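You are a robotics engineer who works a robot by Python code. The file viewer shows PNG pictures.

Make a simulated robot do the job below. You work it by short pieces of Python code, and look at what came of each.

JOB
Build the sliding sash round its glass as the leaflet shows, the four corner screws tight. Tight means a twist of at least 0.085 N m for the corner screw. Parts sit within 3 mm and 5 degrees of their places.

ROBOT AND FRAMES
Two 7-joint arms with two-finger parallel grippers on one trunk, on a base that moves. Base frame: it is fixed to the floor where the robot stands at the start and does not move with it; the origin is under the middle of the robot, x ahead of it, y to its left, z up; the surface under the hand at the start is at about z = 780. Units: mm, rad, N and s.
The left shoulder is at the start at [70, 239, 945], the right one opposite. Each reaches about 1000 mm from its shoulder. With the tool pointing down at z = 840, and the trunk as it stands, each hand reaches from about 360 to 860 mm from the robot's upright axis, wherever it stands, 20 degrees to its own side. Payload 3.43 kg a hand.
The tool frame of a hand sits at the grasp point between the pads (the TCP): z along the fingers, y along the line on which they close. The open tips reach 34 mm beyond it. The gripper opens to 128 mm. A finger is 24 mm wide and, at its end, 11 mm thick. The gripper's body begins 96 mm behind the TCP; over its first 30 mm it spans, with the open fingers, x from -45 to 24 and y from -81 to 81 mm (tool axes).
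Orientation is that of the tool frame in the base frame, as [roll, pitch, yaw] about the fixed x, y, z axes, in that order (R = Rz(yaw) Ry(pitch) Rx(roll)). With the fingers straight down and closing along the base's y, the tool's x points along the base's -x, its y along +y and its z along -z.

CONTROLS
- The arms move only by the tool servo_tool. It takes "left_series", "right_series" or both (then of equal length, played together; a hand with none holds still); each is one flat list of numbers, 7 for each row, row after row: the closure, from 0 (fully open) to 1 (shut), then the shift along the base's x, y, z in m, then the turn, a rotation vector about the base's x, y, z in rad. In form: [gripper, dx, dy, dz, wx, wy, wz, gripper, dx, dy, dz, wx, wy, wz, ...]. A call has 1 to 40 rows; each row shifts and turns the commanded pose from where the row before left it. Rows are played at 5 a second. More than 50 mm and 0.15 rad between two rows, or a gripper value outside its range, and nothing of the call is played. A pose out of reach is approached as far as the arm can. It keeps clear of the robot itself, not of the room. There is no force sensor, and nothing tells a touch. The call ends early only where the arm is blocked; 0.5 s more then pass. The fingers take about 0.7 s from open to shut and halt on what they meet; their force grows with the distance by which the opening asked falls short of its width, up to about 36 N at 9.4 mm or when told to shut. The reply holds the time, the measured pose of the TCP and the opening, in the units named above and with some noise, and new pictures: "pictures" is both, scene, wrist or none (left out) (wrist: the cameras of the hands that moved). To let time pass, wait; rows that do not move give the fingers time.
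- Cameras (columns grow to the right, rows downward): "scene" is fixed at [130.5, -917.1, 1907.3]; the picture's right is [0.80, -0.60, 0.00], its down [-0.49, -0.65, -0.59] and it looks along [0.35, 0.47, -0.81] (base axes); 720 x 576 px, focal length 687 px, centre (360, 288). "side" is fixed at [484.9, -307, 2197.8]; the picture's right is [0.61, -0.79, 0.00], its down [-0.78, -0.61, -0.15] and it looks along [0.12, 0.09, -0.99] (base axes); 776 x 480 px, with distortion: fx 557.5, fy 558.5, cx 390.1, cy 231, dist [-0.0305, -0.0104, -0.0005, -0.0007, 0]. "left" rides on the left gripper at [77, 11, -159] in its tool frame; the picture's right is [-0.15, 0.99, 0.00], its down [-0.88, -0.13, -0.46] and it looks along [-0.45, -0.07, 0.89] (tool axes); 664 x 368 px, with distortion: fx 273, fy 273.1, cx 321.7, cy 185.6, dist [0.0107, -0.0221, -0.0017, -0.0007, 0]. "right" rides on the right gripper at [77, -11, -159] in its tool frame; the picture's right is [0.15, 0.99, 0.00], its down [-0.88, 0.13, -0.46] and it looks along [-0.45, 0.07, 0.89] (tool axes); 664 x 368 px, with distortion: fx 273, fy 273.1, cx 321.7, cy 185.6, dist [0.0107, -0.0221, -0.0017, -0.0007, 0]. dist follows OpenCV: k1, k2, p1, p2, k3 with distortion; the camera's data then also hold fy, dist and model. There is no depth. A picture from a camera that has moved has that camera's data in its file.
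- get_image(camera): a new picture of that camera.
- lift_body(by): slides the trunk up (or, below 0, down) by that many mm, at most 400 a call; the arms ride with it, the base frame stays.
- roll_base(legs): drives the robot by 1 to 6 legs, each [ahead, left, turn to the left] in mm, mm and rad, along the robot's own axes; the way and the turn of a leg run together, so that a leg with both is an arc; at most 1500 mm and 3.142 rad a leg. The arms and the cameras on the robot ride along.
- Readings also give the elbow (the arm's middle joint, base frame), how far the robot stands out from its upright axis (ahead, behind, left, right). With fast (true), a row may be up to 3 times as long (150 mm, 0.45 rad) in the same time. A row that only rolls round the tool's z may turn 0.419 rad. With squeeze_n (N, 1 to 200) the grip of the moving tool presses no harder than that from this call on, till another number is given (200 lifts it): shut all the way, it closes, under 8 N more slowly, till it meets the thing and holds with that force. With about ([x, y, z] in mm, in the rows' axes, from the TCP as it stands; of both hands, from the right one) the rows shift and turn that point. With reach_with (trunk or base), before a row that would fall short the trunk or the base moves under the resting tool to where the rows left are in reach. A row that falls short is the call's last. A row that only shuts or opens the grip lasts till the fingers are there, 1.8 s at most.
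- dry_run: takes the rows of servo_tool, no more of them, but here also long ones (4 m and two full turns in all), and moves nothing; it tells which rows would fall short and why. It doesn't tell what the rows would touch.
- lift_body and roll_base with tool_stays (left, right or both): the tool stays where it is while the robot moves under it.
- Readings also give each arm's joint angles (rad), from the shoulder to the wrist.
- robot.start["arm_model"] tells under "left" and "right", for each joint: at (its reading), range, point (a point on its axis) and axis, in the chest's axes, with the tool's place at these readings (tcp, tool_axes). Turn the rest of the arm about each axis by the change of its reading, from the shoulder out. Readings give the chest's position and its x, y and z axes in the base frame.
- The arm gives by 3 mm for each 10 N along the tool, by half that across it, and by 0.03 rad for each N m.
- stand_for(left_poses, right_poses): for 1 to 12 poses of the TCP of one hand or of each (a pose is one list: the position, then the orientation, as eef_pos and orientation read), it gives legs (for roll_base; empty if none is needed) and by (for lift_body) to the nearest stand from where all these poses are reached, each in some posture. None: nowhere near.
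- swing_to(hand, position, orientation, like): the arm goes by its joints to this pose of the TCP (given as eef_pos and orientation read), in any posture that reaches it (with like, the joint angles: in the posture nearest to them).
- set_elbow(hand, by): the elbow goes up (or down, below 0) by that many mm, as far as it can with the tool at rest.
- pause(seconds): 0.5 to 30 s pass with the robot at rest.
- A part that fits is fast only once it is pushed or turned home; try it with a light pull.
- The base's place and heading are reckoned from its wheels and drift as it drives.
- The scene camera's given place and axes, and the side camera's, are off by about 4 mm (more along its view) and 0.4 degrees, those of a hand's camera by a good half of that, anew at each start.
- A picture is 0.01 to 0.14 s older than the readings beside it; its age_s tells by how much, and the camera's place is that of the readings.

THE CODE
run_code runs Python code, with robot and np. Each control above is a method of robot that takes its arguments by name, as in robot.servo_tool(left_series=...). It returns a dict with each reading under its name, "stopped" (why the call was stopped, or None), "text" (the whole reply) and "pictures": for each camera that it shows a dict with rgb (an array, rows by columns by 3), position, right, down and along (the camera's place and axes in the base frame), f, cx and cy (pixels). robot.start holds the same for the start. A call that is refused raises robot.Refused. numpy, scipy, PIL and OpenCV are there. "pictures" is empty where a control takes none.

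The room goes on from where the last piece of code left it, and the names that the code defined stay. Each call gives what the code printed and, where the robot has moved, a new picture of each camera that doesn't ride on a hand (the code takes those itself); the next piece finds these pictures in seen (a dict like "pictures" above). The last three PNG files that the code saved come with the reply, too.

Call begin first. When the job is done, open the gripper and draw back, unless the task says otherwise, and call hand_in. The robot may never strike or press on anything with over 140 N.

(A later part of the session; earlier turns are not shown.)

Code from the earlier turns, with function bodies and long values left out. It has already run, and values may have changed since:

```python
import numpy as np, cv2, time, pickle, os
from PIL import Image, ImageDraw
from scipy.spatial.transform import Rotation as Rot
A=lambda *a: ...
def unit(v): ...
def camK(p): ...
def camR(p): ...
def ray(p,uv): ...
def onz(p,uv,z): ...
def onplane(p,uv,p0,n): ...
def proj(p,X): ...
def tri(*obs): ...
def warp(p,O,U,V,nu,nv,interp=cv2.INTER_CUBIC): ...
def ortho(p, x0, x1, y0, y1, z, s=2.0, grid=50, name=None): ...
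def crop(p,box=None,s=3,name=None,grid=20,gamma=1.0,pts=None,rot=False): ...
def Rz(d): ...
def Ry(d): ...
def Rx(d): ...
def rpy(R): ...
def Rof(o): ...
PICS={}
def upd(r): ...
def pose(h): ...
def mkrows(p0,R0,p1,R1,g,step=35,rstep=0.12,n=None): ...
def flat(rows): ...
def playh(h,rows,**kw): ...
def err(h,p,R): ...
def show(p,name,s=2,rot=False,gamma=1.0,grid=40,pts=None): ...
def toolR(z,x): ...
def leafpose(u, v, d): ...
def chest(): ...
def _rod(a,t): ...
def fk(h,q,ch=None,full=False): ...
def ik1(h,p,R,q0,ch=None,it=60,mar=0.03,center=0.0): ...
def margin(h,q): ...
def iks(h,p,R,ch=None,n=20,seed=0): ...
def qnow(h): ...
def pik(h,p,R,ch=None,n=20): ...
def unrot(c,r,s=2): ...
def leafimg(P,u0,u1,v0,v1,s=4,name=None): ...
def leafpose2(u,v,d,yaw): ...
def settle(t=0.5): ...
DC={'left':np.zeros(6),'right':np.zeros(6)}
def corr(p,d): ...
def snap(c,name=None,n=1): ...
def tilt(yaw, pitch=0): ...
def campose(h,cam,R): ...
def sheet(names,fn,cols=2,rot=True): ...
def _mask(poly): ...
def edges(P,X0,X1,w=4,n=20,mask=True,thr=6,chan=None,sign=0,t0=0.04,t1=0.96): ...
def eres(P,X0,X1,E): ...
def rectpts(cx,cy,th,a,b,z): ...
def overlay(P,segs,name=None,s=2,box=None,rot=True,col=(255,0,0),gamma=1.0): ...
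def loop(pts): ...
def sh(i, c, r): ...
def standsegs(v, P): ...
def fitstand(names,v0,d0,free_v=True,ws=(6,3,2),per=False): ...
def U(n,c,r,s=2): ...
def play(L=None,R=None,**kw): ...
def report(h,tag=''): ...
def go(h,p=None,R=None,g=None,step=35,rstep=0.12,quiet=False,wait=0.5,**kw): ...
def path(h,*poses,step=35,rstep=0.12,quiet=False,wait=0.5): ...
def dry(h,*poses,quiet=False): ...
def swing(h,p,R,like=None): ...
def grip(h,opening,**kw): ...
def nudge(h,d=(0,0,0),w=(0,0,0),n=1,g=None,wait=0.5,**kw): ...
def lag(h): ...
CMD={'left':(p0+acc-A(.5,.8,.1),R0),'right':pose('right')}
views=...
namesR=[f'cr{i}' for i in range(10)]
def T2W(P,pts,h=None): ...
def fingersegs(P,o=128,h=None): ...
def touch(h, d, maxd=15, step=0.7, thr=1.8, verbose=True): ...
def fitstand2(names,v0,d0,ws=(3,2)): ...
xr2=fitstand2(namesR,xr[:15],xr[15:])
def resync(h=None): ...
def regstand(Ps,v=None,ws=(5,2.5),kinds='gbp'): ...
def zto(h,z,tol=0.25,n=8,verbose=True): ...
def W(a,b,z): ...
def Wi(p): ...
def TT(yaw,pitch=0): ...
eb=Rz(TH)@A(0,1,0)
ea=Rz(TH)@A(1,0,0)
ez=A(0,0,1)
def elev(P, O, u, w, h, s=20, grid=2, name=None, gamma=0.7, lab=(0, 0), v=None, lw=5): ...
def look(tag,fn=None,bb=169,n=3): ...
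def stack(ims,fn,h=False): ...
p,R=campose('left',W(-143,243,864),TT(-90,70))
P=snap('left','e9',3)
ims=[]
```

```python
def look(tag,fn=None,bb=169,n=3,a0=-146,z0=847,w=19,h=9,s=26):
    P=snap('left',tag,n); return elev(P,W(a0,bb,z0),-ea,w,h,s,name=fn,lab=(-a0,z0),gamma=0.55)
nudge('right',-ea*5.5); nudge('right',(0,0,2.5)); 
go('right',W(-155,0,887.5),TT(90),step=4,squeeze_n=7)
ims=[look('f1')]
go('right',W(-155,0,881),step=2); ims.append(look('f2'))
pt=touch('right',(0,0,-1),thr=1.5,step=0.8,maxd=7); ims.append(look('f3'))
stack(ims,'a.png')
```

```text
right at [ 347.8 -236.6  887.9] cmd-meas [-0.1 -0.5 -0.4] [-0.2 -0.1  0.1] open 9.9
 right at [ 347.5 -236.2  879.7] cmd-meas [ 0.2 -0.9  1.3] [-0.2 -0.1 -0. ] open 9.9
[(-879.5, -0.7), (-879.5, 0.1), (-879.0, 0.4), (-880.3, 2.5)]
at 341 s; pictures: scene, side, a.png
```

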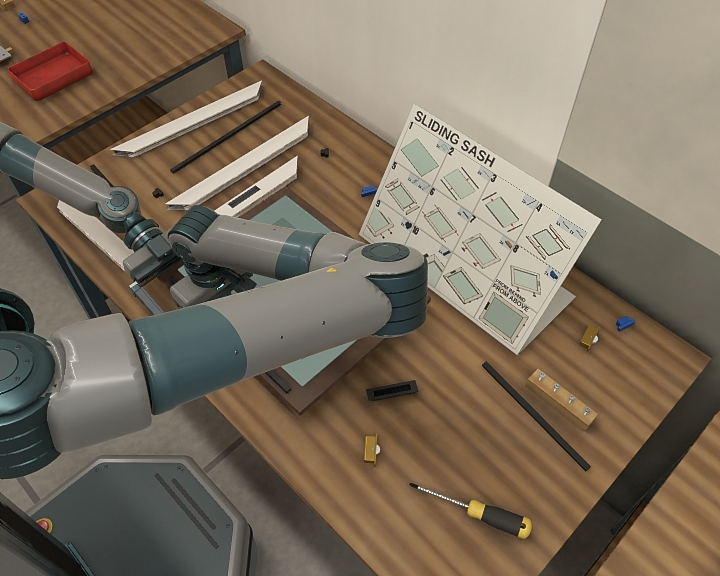

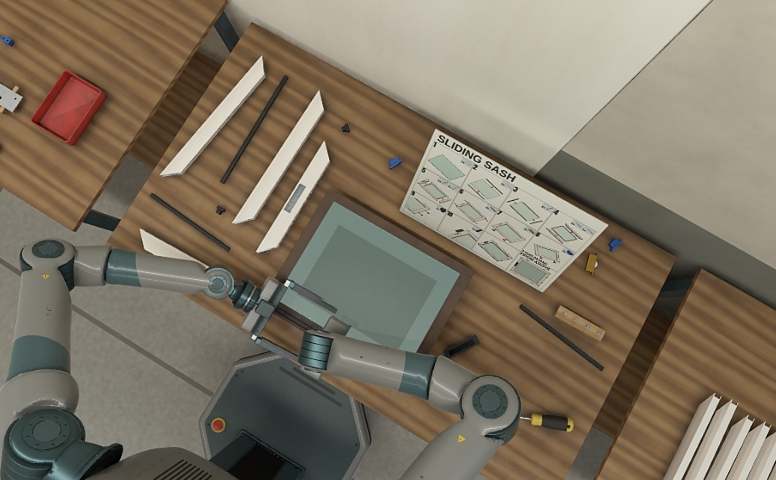

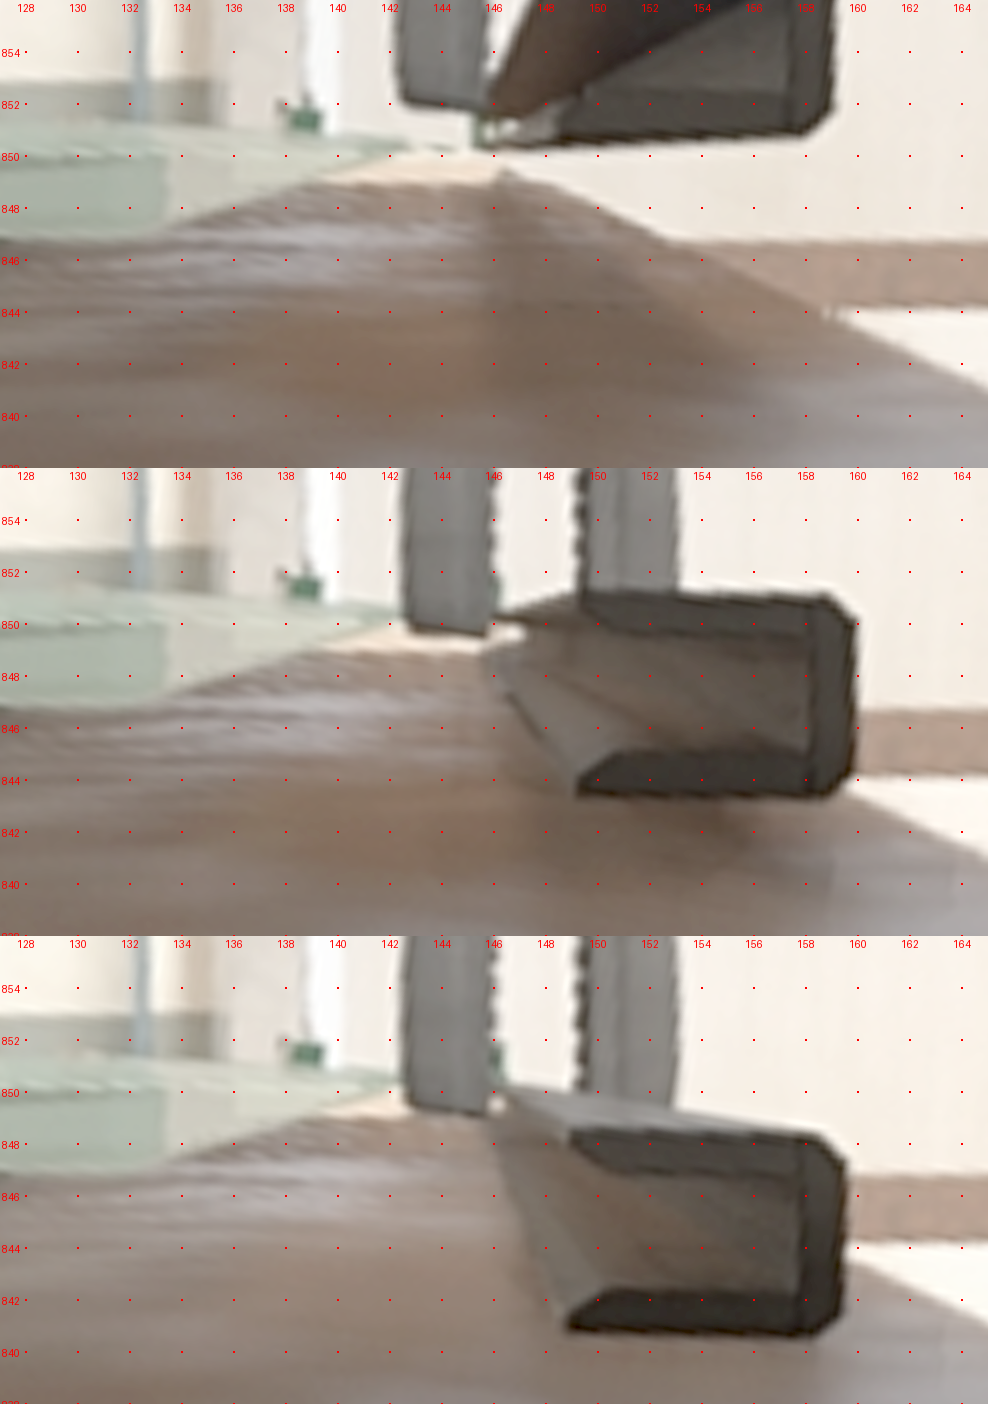

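```python
def mount(P):
    p,R=P['tcp']; pos,Rc=P['raw']; return R.T@(pos-p), Rc@R
ms=[mount(PICS[n]) for n in namesR]; print(np.mean([m[0] for m in ms],0),np.std([m[0] for m in ms],0)); print(np.std([m[1] for m in ms],0).max())
MT={}
for h,nn in (('right',namesR+['r3','r4','r5','r6','r7']),('left',[f'cl{i}' for i in range(10)]+['e1','e2','e9'])):
    ms=[mount(PICS[n]) for n in nn]; u,_,vt=np.linalg.svd(np.mean([m[1] for m in ms],0)); MT[h]=(np.mean([m[0] for m in ms],0),u@vt); print(h,MT[h])
def withpose(P,p,R):
    q=dict(P); t,Rc=MT[P['cam']]; q['raw']=(p+R@t,Rc@R.T); q['tcp']=(p,R); return corr(q,DC[P['cam']])
for al in (0,0.5,1.0):
    for i in range(10):
        P=PICS[f'cr{i}']; pm,Rm=P['tcp']; pc,Rc=views[i]; pc=pc-A(-1.9,-1.0,2.0)
        PICS[f'x{i}']=withpose(P,pm+al*(pc-pm),Rot.from_rotvec(al*Rot.from_matrix(Rc@Rm.T).as_rotvec()).as_matrix()@Rm)
    print(al); fitstand2([f'x{i}' for i in range(10)],xr2[:15],xr2[15:])
```

```text
[  76.083  -12.787 -159.79 ] [0.982 1.32  0.605]
0.001404370181861622
right (array([  76.531,  -12.673, -159.749]), array([[ 0.146,  0.989, -0.   ],
       [-0.88 ,  0.13 , -0.456],
       [-0.451,  0.067,  0.89 ]]))
left (array([  76.62 ,   11.531, -160.031]), array([[-0.146,  0.989, -0.   ],
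       [-0.88 , -0.13 , -0.456],
       [-0.451, -0.066,  0.89 ]]))
0
1652 rms 0.64 med 0.43
[ 501.097 -217.518    7.621  138.201  178.18   851.     847.64   500.895 -217.564    7.598  167.81   207.307  839.652   98.894  138.518] [ 3.872  3.135 -0.728] [-0.029 -0.143  0.169]
0.5
1661 rms 0.49 med 0.27
[ 501.13  -217.427    7.578  138.075  177.922  851.     847.951  501.061 -217.441    7.584  167.391  206.881  839.904   98.498  138.089] [ 4.74   2.14  -0.014] [-0.19  -0.308  0.229]
1.0
1665 rms 0.68 med 0.33
[ 501.08  -217.112    7.59   137.849  177.648  851.001  848.61   501.031 -217.312    7.62   166.724  205.979  840.917   97.92   137.604] [5.392 2.206 0.895] [-0.239 -0.414  0.225]
at 341 s; pictures: none, as the robot has not moved
```

```python
nudge('right',(0,0,-1.2)); grip('right',14)
def tipmeas(P,a0,z0,b=12,w=4):
    # inner finger of the working hand, seen end-on: bottom edge height and its free side
    E=edges(P,W(a0-3,b,z0),W(a0+3,b,z0),w=w,n=5,mask=False,thr=4)
    z=np.median(Wi(onplane(P,E[:,1:3],W(0,b,0),eb))[:,2])
    E=edges(P,W(a0+5.5,b,z+8),W(a0+5.5,b,z+20),w=w,n=6,mask=False,thr=4)
    a=np.median(Wi(onplane(P,E[:,1:3],W(0,b,0),eb))[:,0]); return a,z
def picpose(h):
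    P=snap(h); pos,Rc=P['raw']; t,Rm=MT[h]; u,_,vt=np.linalg.svd(Rc); R=(u@vt).T@Rm; return pos-R@t,R
ims=[look('f4')]
nudge('right',(0,0,7),n=3); ims.append(look('f5'))
for d in [0,1,1,1,-1,-1,-1,-1,0.5,0.5,0.5,0.5,-.5,-.5,-.5,-.5]:
    nudge('right',(0,0,d),wait=0.8); P=snap('left',None,2); c=Wi(CMD['right'][0])
    print(d,'cmd',c.round(1),'read',Wi(pose('right')[0]).round(1),'pic',Wi(picpose('right')[0]).round(1),'vis',np.round(tipmeas(P,c[0]+12.5,c[2]-33),2))
stack(ims,'a.png')
```

```text
right opening 14.3
0 cmd [-155.    -0.   883.6] read [-154.8    0.2  882.6] pic [-154.6    0.1  883.6] vis [-135.67  849.67]
1 cmd [-155.    -0.   884.6] read [-154.7    0.2  883. ] pic [-154.5    0.2  884.1] vis [-135.55  850.28]
1 cmd [-155.    -0.   885.6] read [-153.7    1.5  884.7] pic [-153.6   -0.   884.2] vis [-135.42  851.83]
1 cmd [-155.    -0.   886.6] read [-154.     0.7  885.4] pic [-154.5   -0.3  885.7] vis [-135.25  852.51]
-1 cmd [-155.    -0.   885.6] read [-154.5    0.8  884.9] pic [-155.5    1.   885.4] vis [-135.15  851.89]
-1 cmd [-155.    -0.   884.6] read [-155.2   -0.3  884.3] pic [-154.4   -0.3  884. ] vis [-135.68  850.73]
-1 cmd [-155.    -0.   883.6] read [-154.7    1.   882.5] pic [-155.4   -0.9  883.1] vis [-135.59  849.65]
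-1 cmd [-155.    -0.   882.6] read [-155.2    0.3  882.2] pic [-155.9   -0.6  881.6] vis [-135.58  848.4 ]
0.5 cmd [-155.    -0.   883.1] read [-154.9    0.4  882.6] pic [-155.8   -0.6  882. ] vis [-135.44  848.96]
0.5 cmd [-155.    -0.   883.6] read [-154.3   -0.1  882.8] pic [-154.4   -0.4  883.7] vis [-135.27  849.53]
0.5 cmd [-155.    -0.   884.1] read [-154.1   -0.1  883.2] pic [-154.3   -0.3  884.1] vis [-135.15  849.63]
0.5 cmd [-155.    -0.   884.6] read [-154.     1.   883.6] pic [-154.3    0.3  884.2] vis [-135.47  850.72]
-0.5 cmd [-155.    -0.   884.1] read [-154.1    1.   883.6] pic [-154.3    0.2  884.2] vis [-135.47  850.67]
-0.5 cmd [-155.    -0.   883.6] read [-153.9    1.   883. ] pic [-154.9   -0.9  883.7] vis [-135.42  849.66]
-0.5 cmd [-155.    -0.   883.1] read [-155.4    1.2  883.2] pic [-154.4    0.2  883.1] vis [-135.35  849.36]
-0.5 cmd [-155.    -0.   882.6] read [-155.3    1.2  883.2] pic [-154.4    0.2  883.1] vis [-135.33  849.41]
at 364 s; pictures: scene, side, a.png
```

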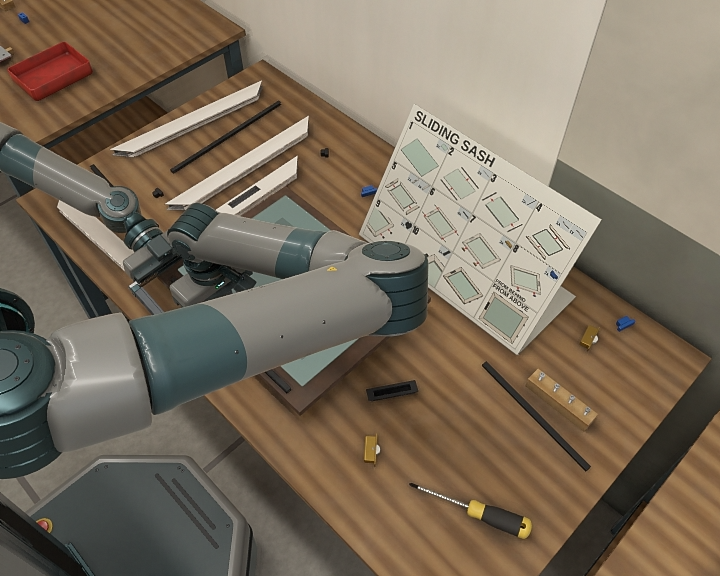

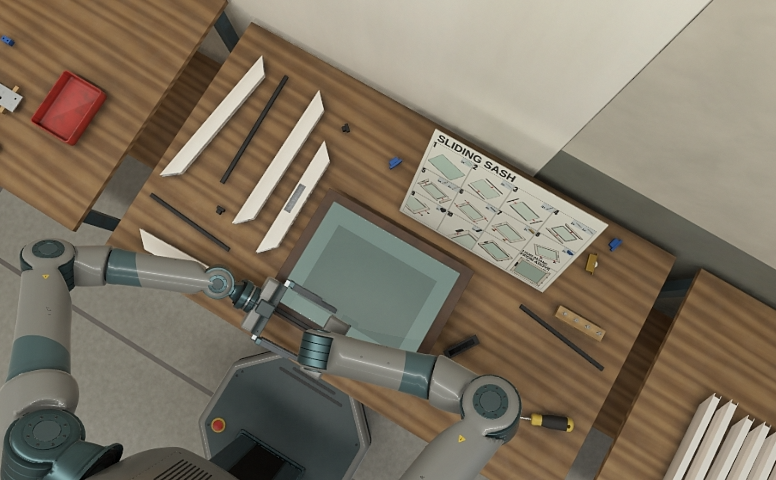

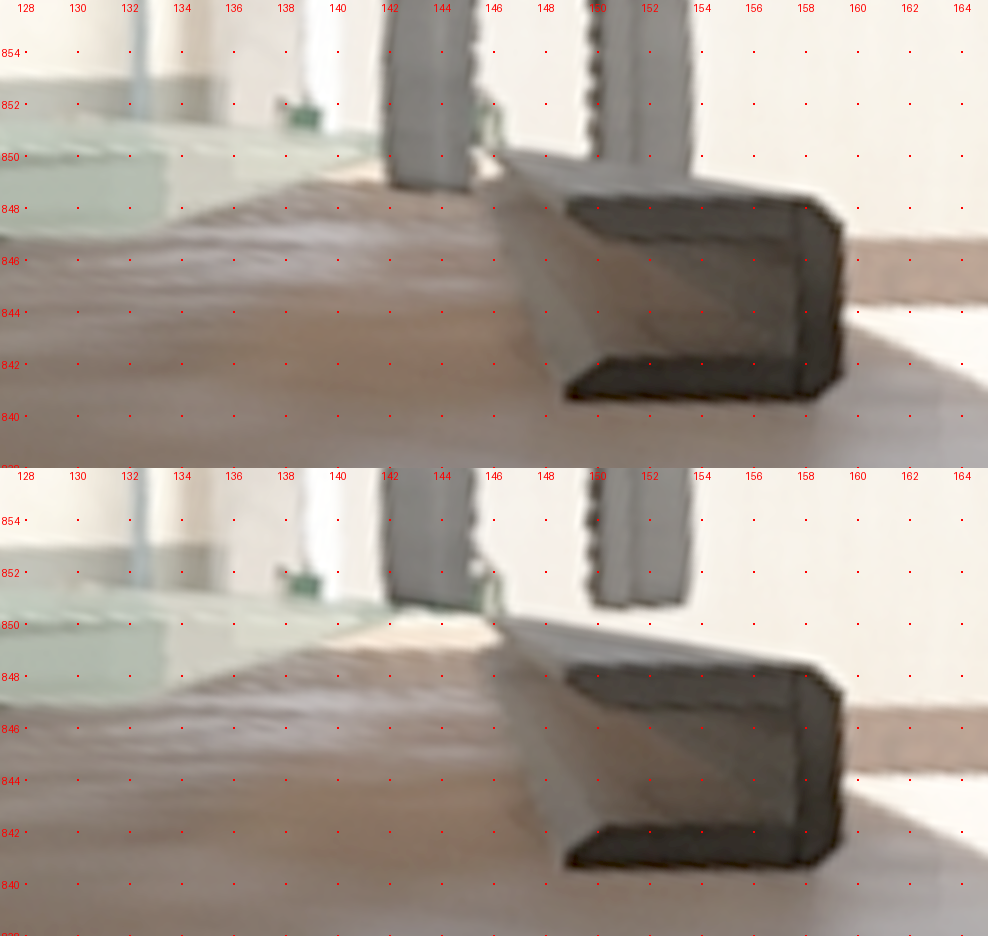

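```python
go('right',W(-155,0,880.8),step=2)
grip('right',0,squeeze_n=6); ims=[look('f6')]
go('right',W(-155,0,885.2),step=1.5); ims.append(look('f7'))
stack(ims,'a.png')
```

```text
right at [ 348.1 -236.   880.6] cmd-meas [-0.4 -1.1  0.2] [ 0.1 -0.  -0.1] open 14.3
right opening 10.3
 right at [ 347.5 -236.8  884.5] cmd-meas [ 0.2 -0.3  0.7] [ 0.2 -0.   0. ] open 10.3
at 368 s; pictures: scene, side, a.png
```

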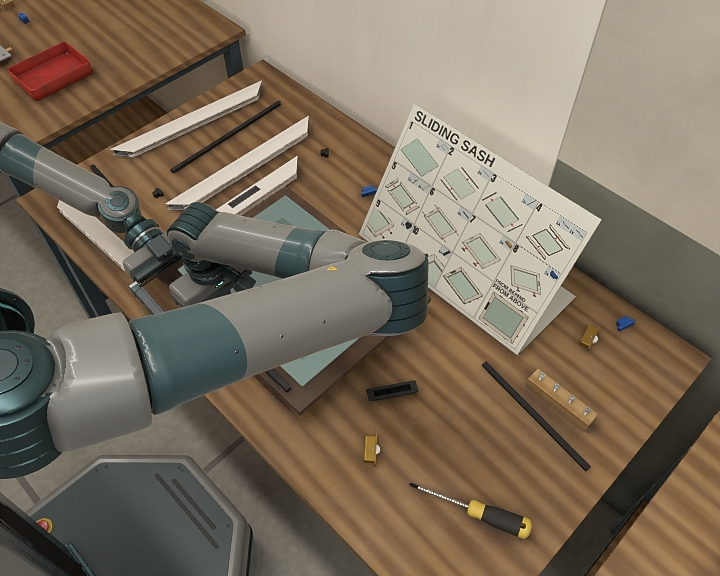

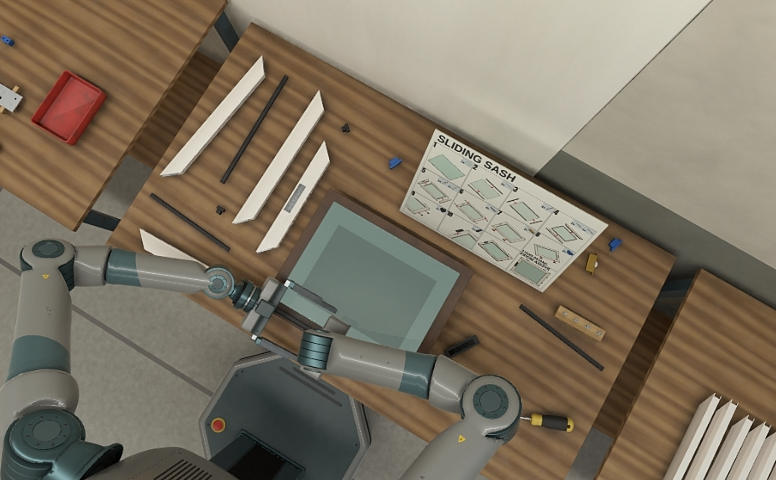

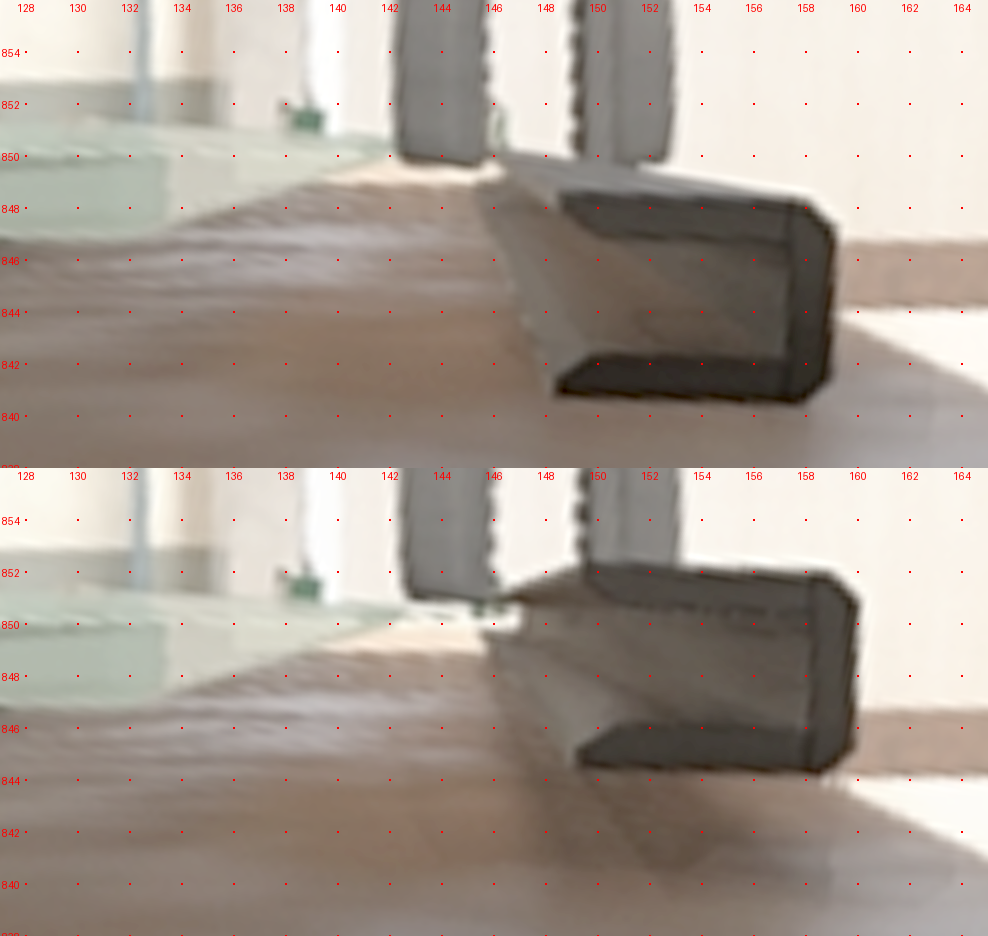

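```python
def tortho(P,a0,a1,b0,b1,z,s=4,grid=10,name=None,gamma=1.0):
    im=warp(P,W(a1,b1,z),-eb/s,-ea/s,int((b1-b0)*s),int((a1-a0)*s))
    if gamma!=1: im=(255*(im/255.)**gamma).astype(np.uint8)
    I=Image.fromarray(im); D=ImageDraw.Draw(I)
    if grid:
        for x in np.arange(np.ceil(a0/grid)*grid,a1,grid):
            r=(a1-x)*s; D.text((2,r-5),f'{x:.0f}',fill=(255,0,0))
            for y in np.arange(np.ceil(b0/grid)*grid,b1,grid):
                c=(b1-y)*s; D.rectangle([c-.6,r-.6,c+.6,r+.6],fill=(255,0,0))
        for y in np.arange(np.ceil(b0/grid)*grid,b1,grid): D.text(((b1-y)*s-10,2),f'{y:.0f}',fill=(255,0,0))
    if name: I.save(name)
    return I
go('right',W(-142.5,0,885.6),step=3); I=look('f8',a0=-140,z0=849); I.save('a.png')
Ps=snap('scene',None,6); Pd=snap('side',None,6)
stack([tortho(Ps,-165,-105,-200,-130,851,12,5,gamma=0.7),tortho(Pd,-165,-105,-200,-130,851,12,5,gamma=0.7)],'b.png',True)
```

```text
right at [ 361.2 -235.2  886.2] cmd-meas [-1.1 -0.2 -0.6] [-0.1 -0.2 -0. ] open 10.3
at 370 s; pictures: scene, side, a.png, b.png
```

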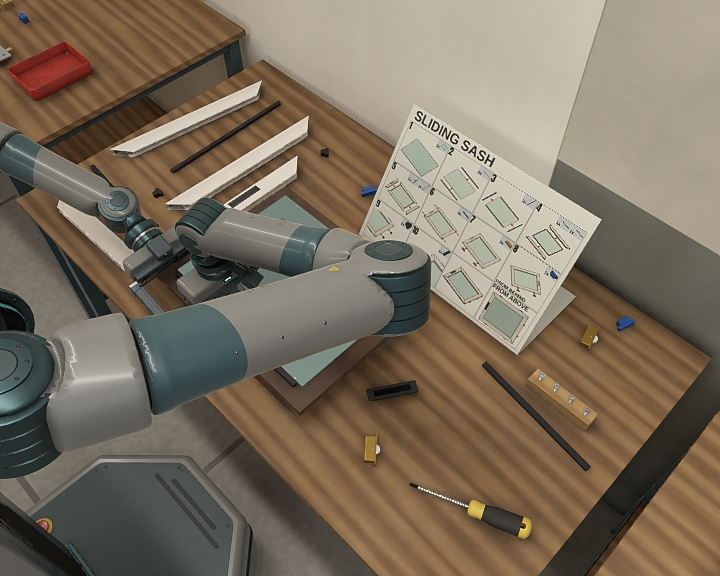

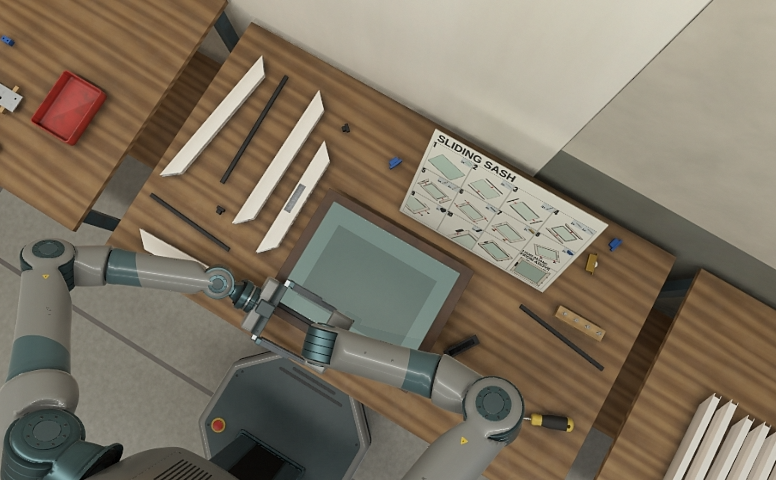

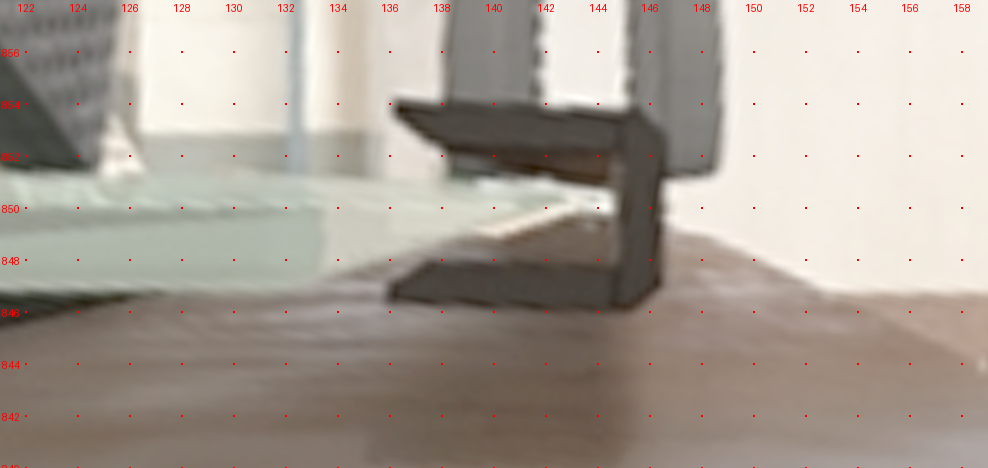

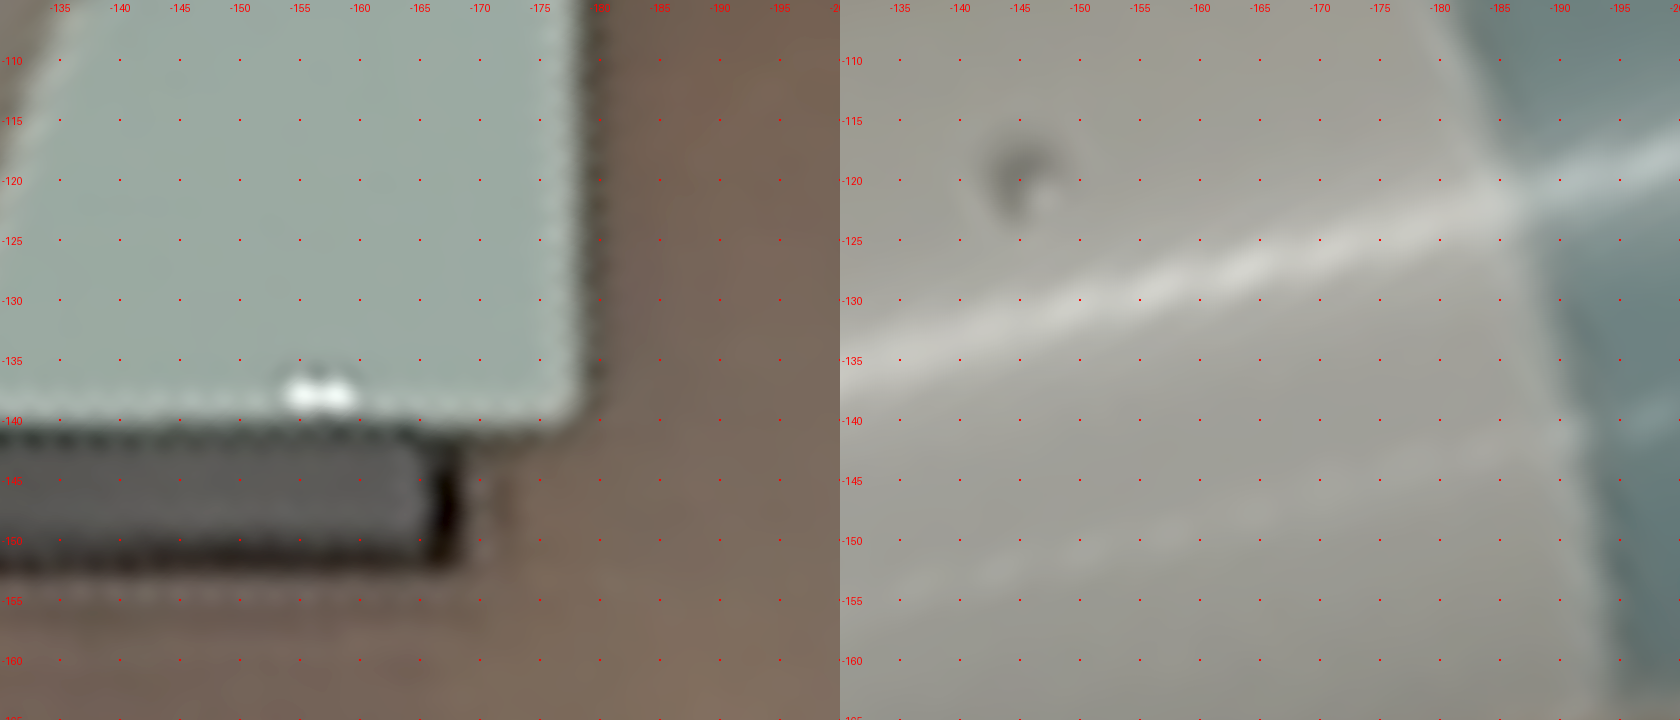

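```python
nudge('right',(0,0,-0.3),w=-0.3*ea); ims=[look('f9',a0=-140,z0=849)]; report('right')
nudge('right',ea*3,n=2); ims.append(look('f10',a0=-140,z0=849)); report('right')
stack(ims,'a.png')
```

```text
right at [ 361.2 -235.3  886.2] cmd-meas [-1.1 -0.1 -0.9] [-0.4 -0.2 -0. ] open 10.3
 right at [ 363.1 -234.4  886.1] cmd-meas [-0.  -0.6 -0.8] [-0.1  0.3 -0. ] open 10.3
at 373 s; pictures: scene, side, a.png
```

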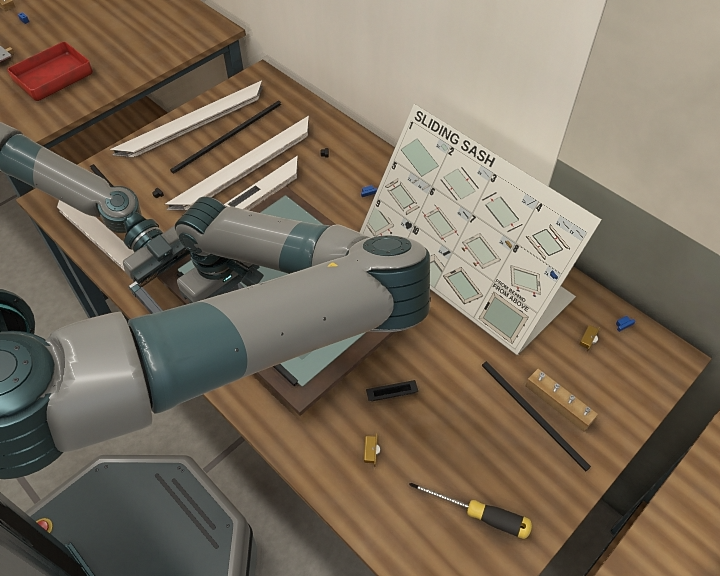

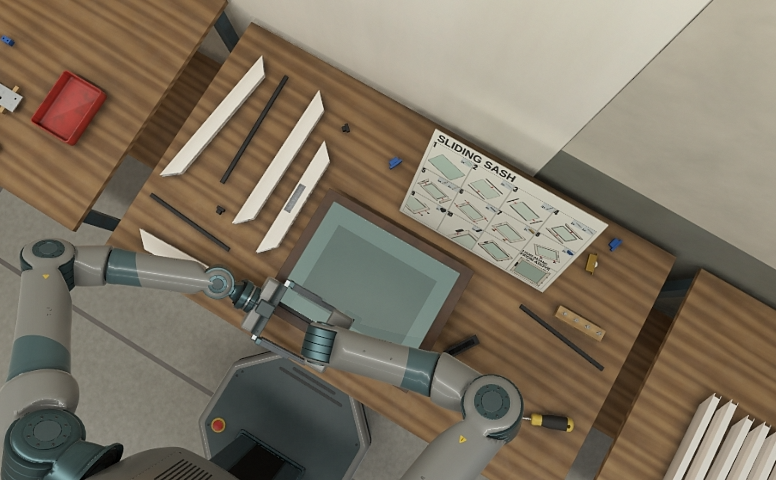

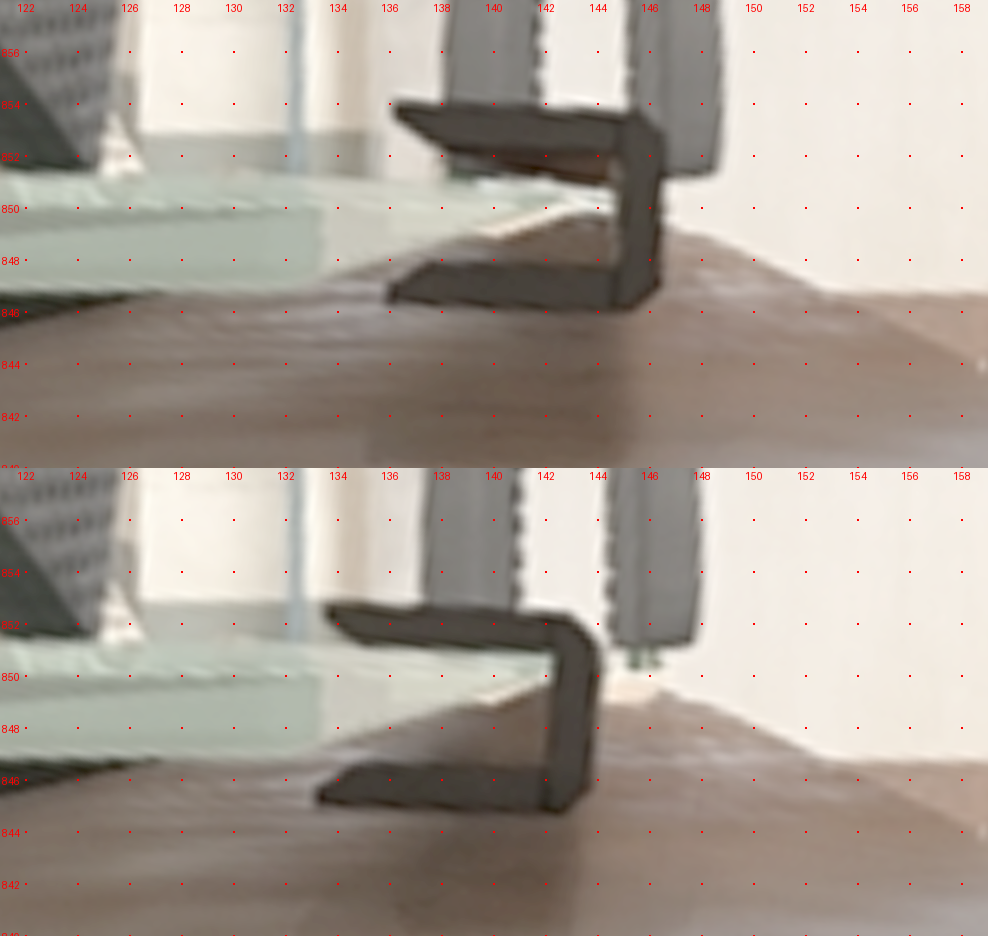

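```python
ims=[]
for i in range(3):
    nudge('right',ea*2.5); report('right'); ims.append(look('f11',a0=-135,z0=849,h=7))
stack(ims,'a.png'); print(Wi(CMD['right'][0]))
```

```text
right at [ 365.1 -234.2  883.8] cmd-meas [ 0.4 -0.5  1.5] [-0.1  0.3 -0.1] open 10.3
 right at [ 368.8 -234.2  885.5] cmd-meas [-0.8 -0.1 -0.2] [-0.1  0.3 -0. ] open 10.3
 right at [ 372.4 -234.3  886. ] cmd-meas [-1.9  0.3 -0.7] [ 0.1  0.1 -0.1] open 10.3
[-132.     0.   885.3]
at 376 s; pictures: scene, side, a.png
```

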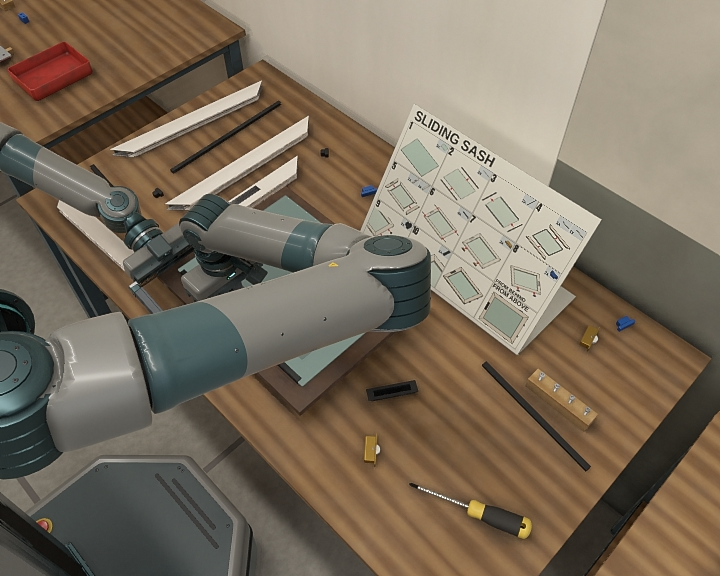

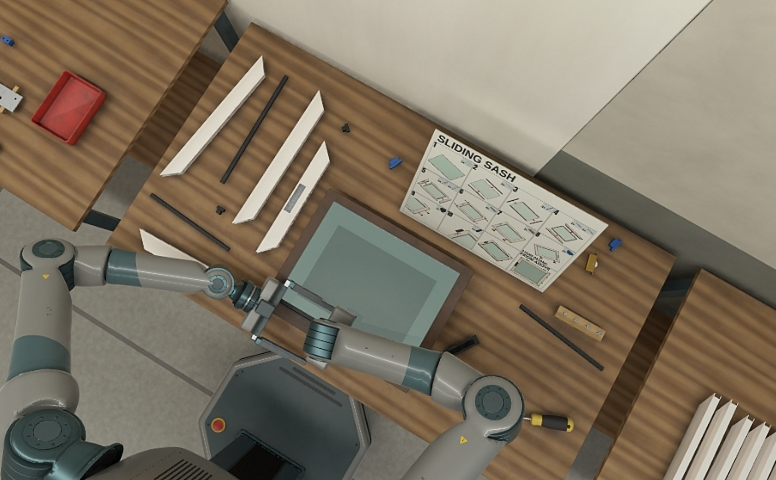

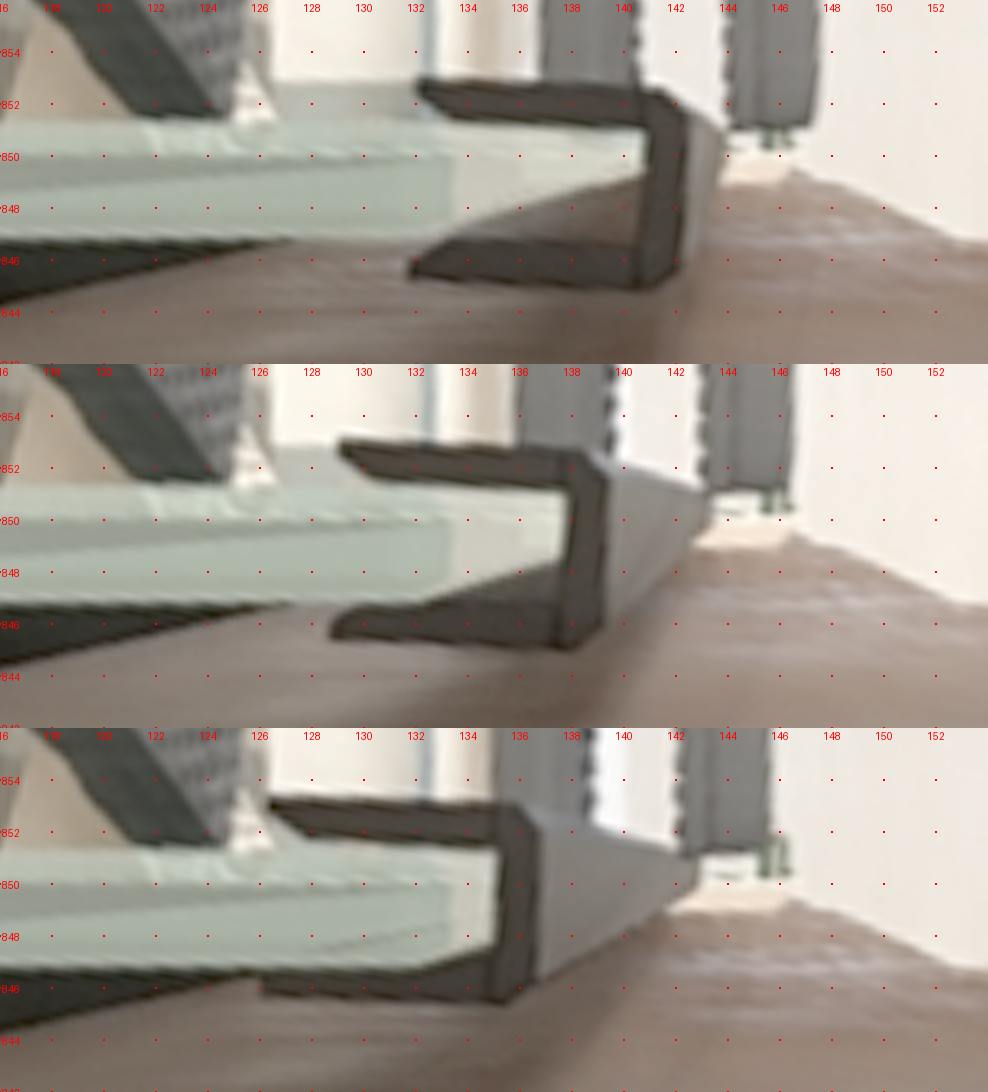

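```python
ims=[]
nudge('right',ea*2); report('right'); ims.append(look('f12',a0=-135,z0=849,h=7))
nudge('right',ea*2); report('right'); ims.append(look('f12',a0=-135,z0=849,h=7))
nudge('right',-ea*6,n=3); report('right'); ims.append(look('f12',a0=-135,z0=849,h=7))
stack(ims,'a.png'); print(Wi(CMD['right'][0]))
```

```text
right at [ 371.  -234.4  886. ] cmd-meas [ 1.5  0.7 -0.7] [ 0.3 -0.3 -0.1] open 10.3
 right at [ 371.3 -234.4  885.8] cmd-meas [ 3.2  0.9 -0.5] [ 0.2 -0.6 -0.2] open 10.3
 right at [ 370.5 -234.6  885.7] cmd-meas [-2.   0.3 -0.4] [-0.   0.6  0. ] open 10.4
[-134.     0.   885.3]
at 379 s; pictures: scene, side, a.png
```

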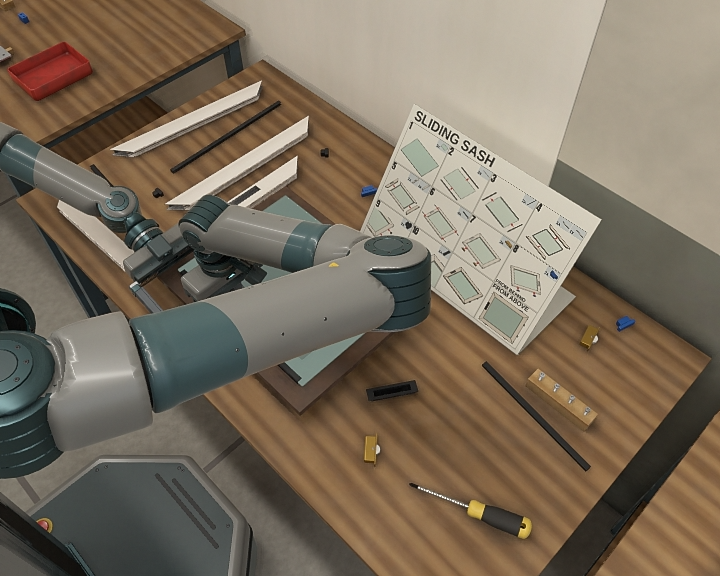

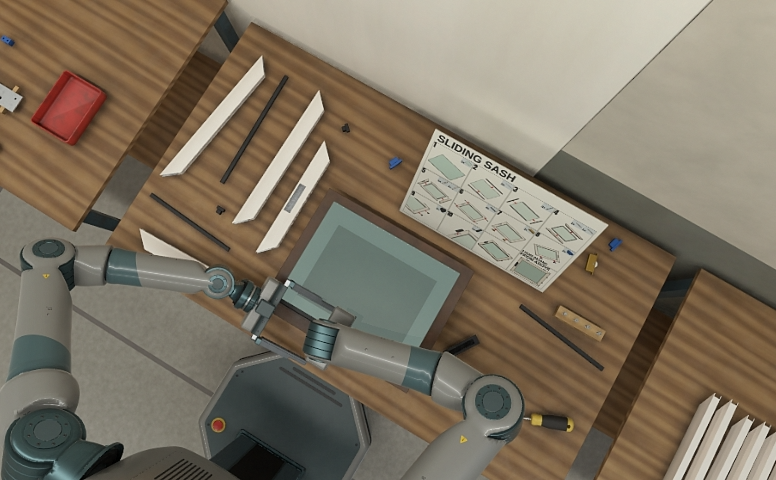

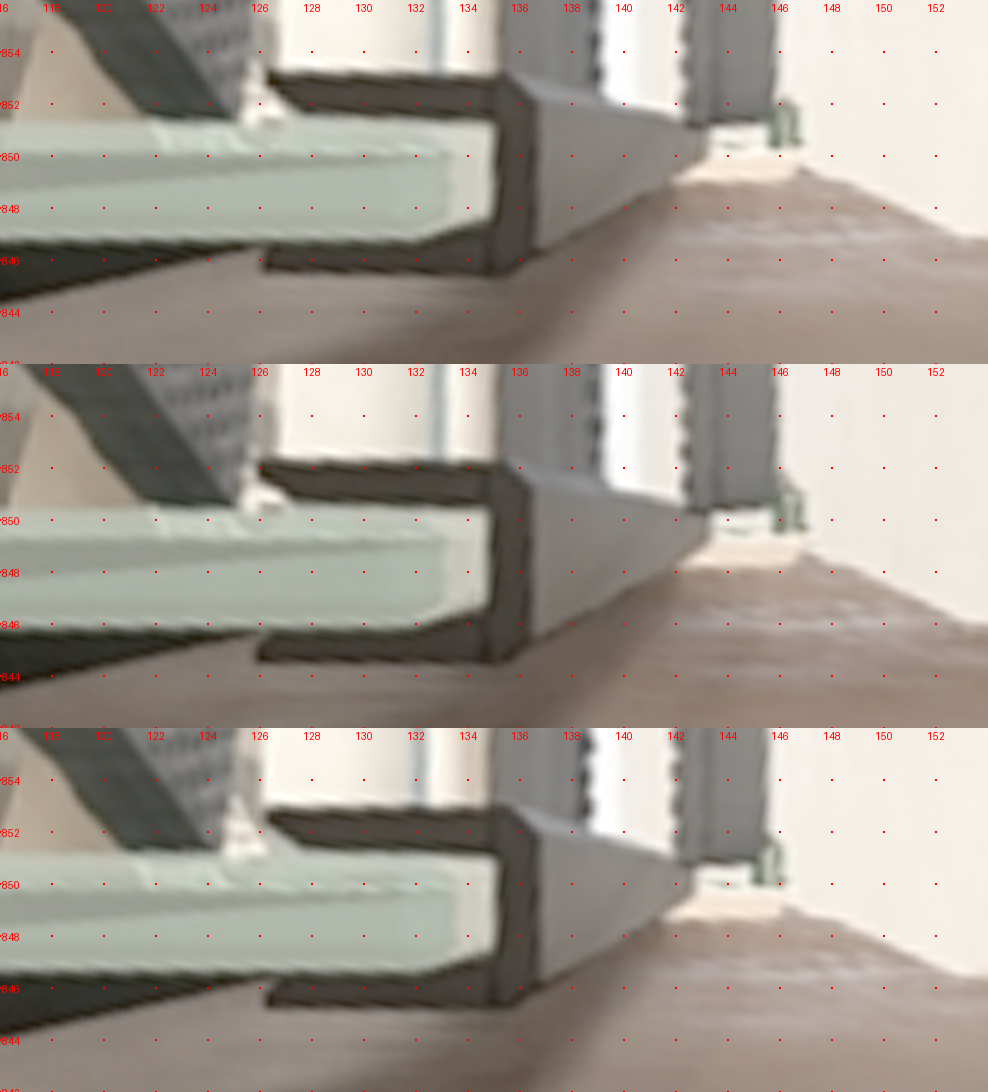

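```python
nudge('right',ea*2,squeeze_n=12)
nudge('left',(0,0,14),n=4); report('left')
ims=[look('f13',a0=-137,z0=849,h=7)]
nudge('right',-ea*5.5,n=4); report('right'); ims.append(look('f13',a0=-137,z0=849,h=7))
grip('right',24); ims.append(look('f13',a0=-137,z0=849,h=7))
stack(ims,'a.png')
nudge('right',(0,0,60),n=4)
p,R=CMD['left']; path('left',(p+eb*60+ez*25,R),(p+eb*110+ez*110,R))
```

```text
left at [ 337.2 -171.8  885.4] cmd-meas [ 2.5  1.5 -2.9] [ 0.1  0.3 -0.2] open 127.5
 right at [ 365.4 -234.2  885.4] cmd-meas [-0.4 -0.5 -0.1] [ 0.2 -0.4  0. ] open 10.2
right opening 23.9
 left at [322.8 -60.3 994.8] cmd-meas [ 2.1 -1.  -2.3] [ 0.1  0.3 -0.2] open 127.5
at 389 s; pictures: scene, side, a.png
```

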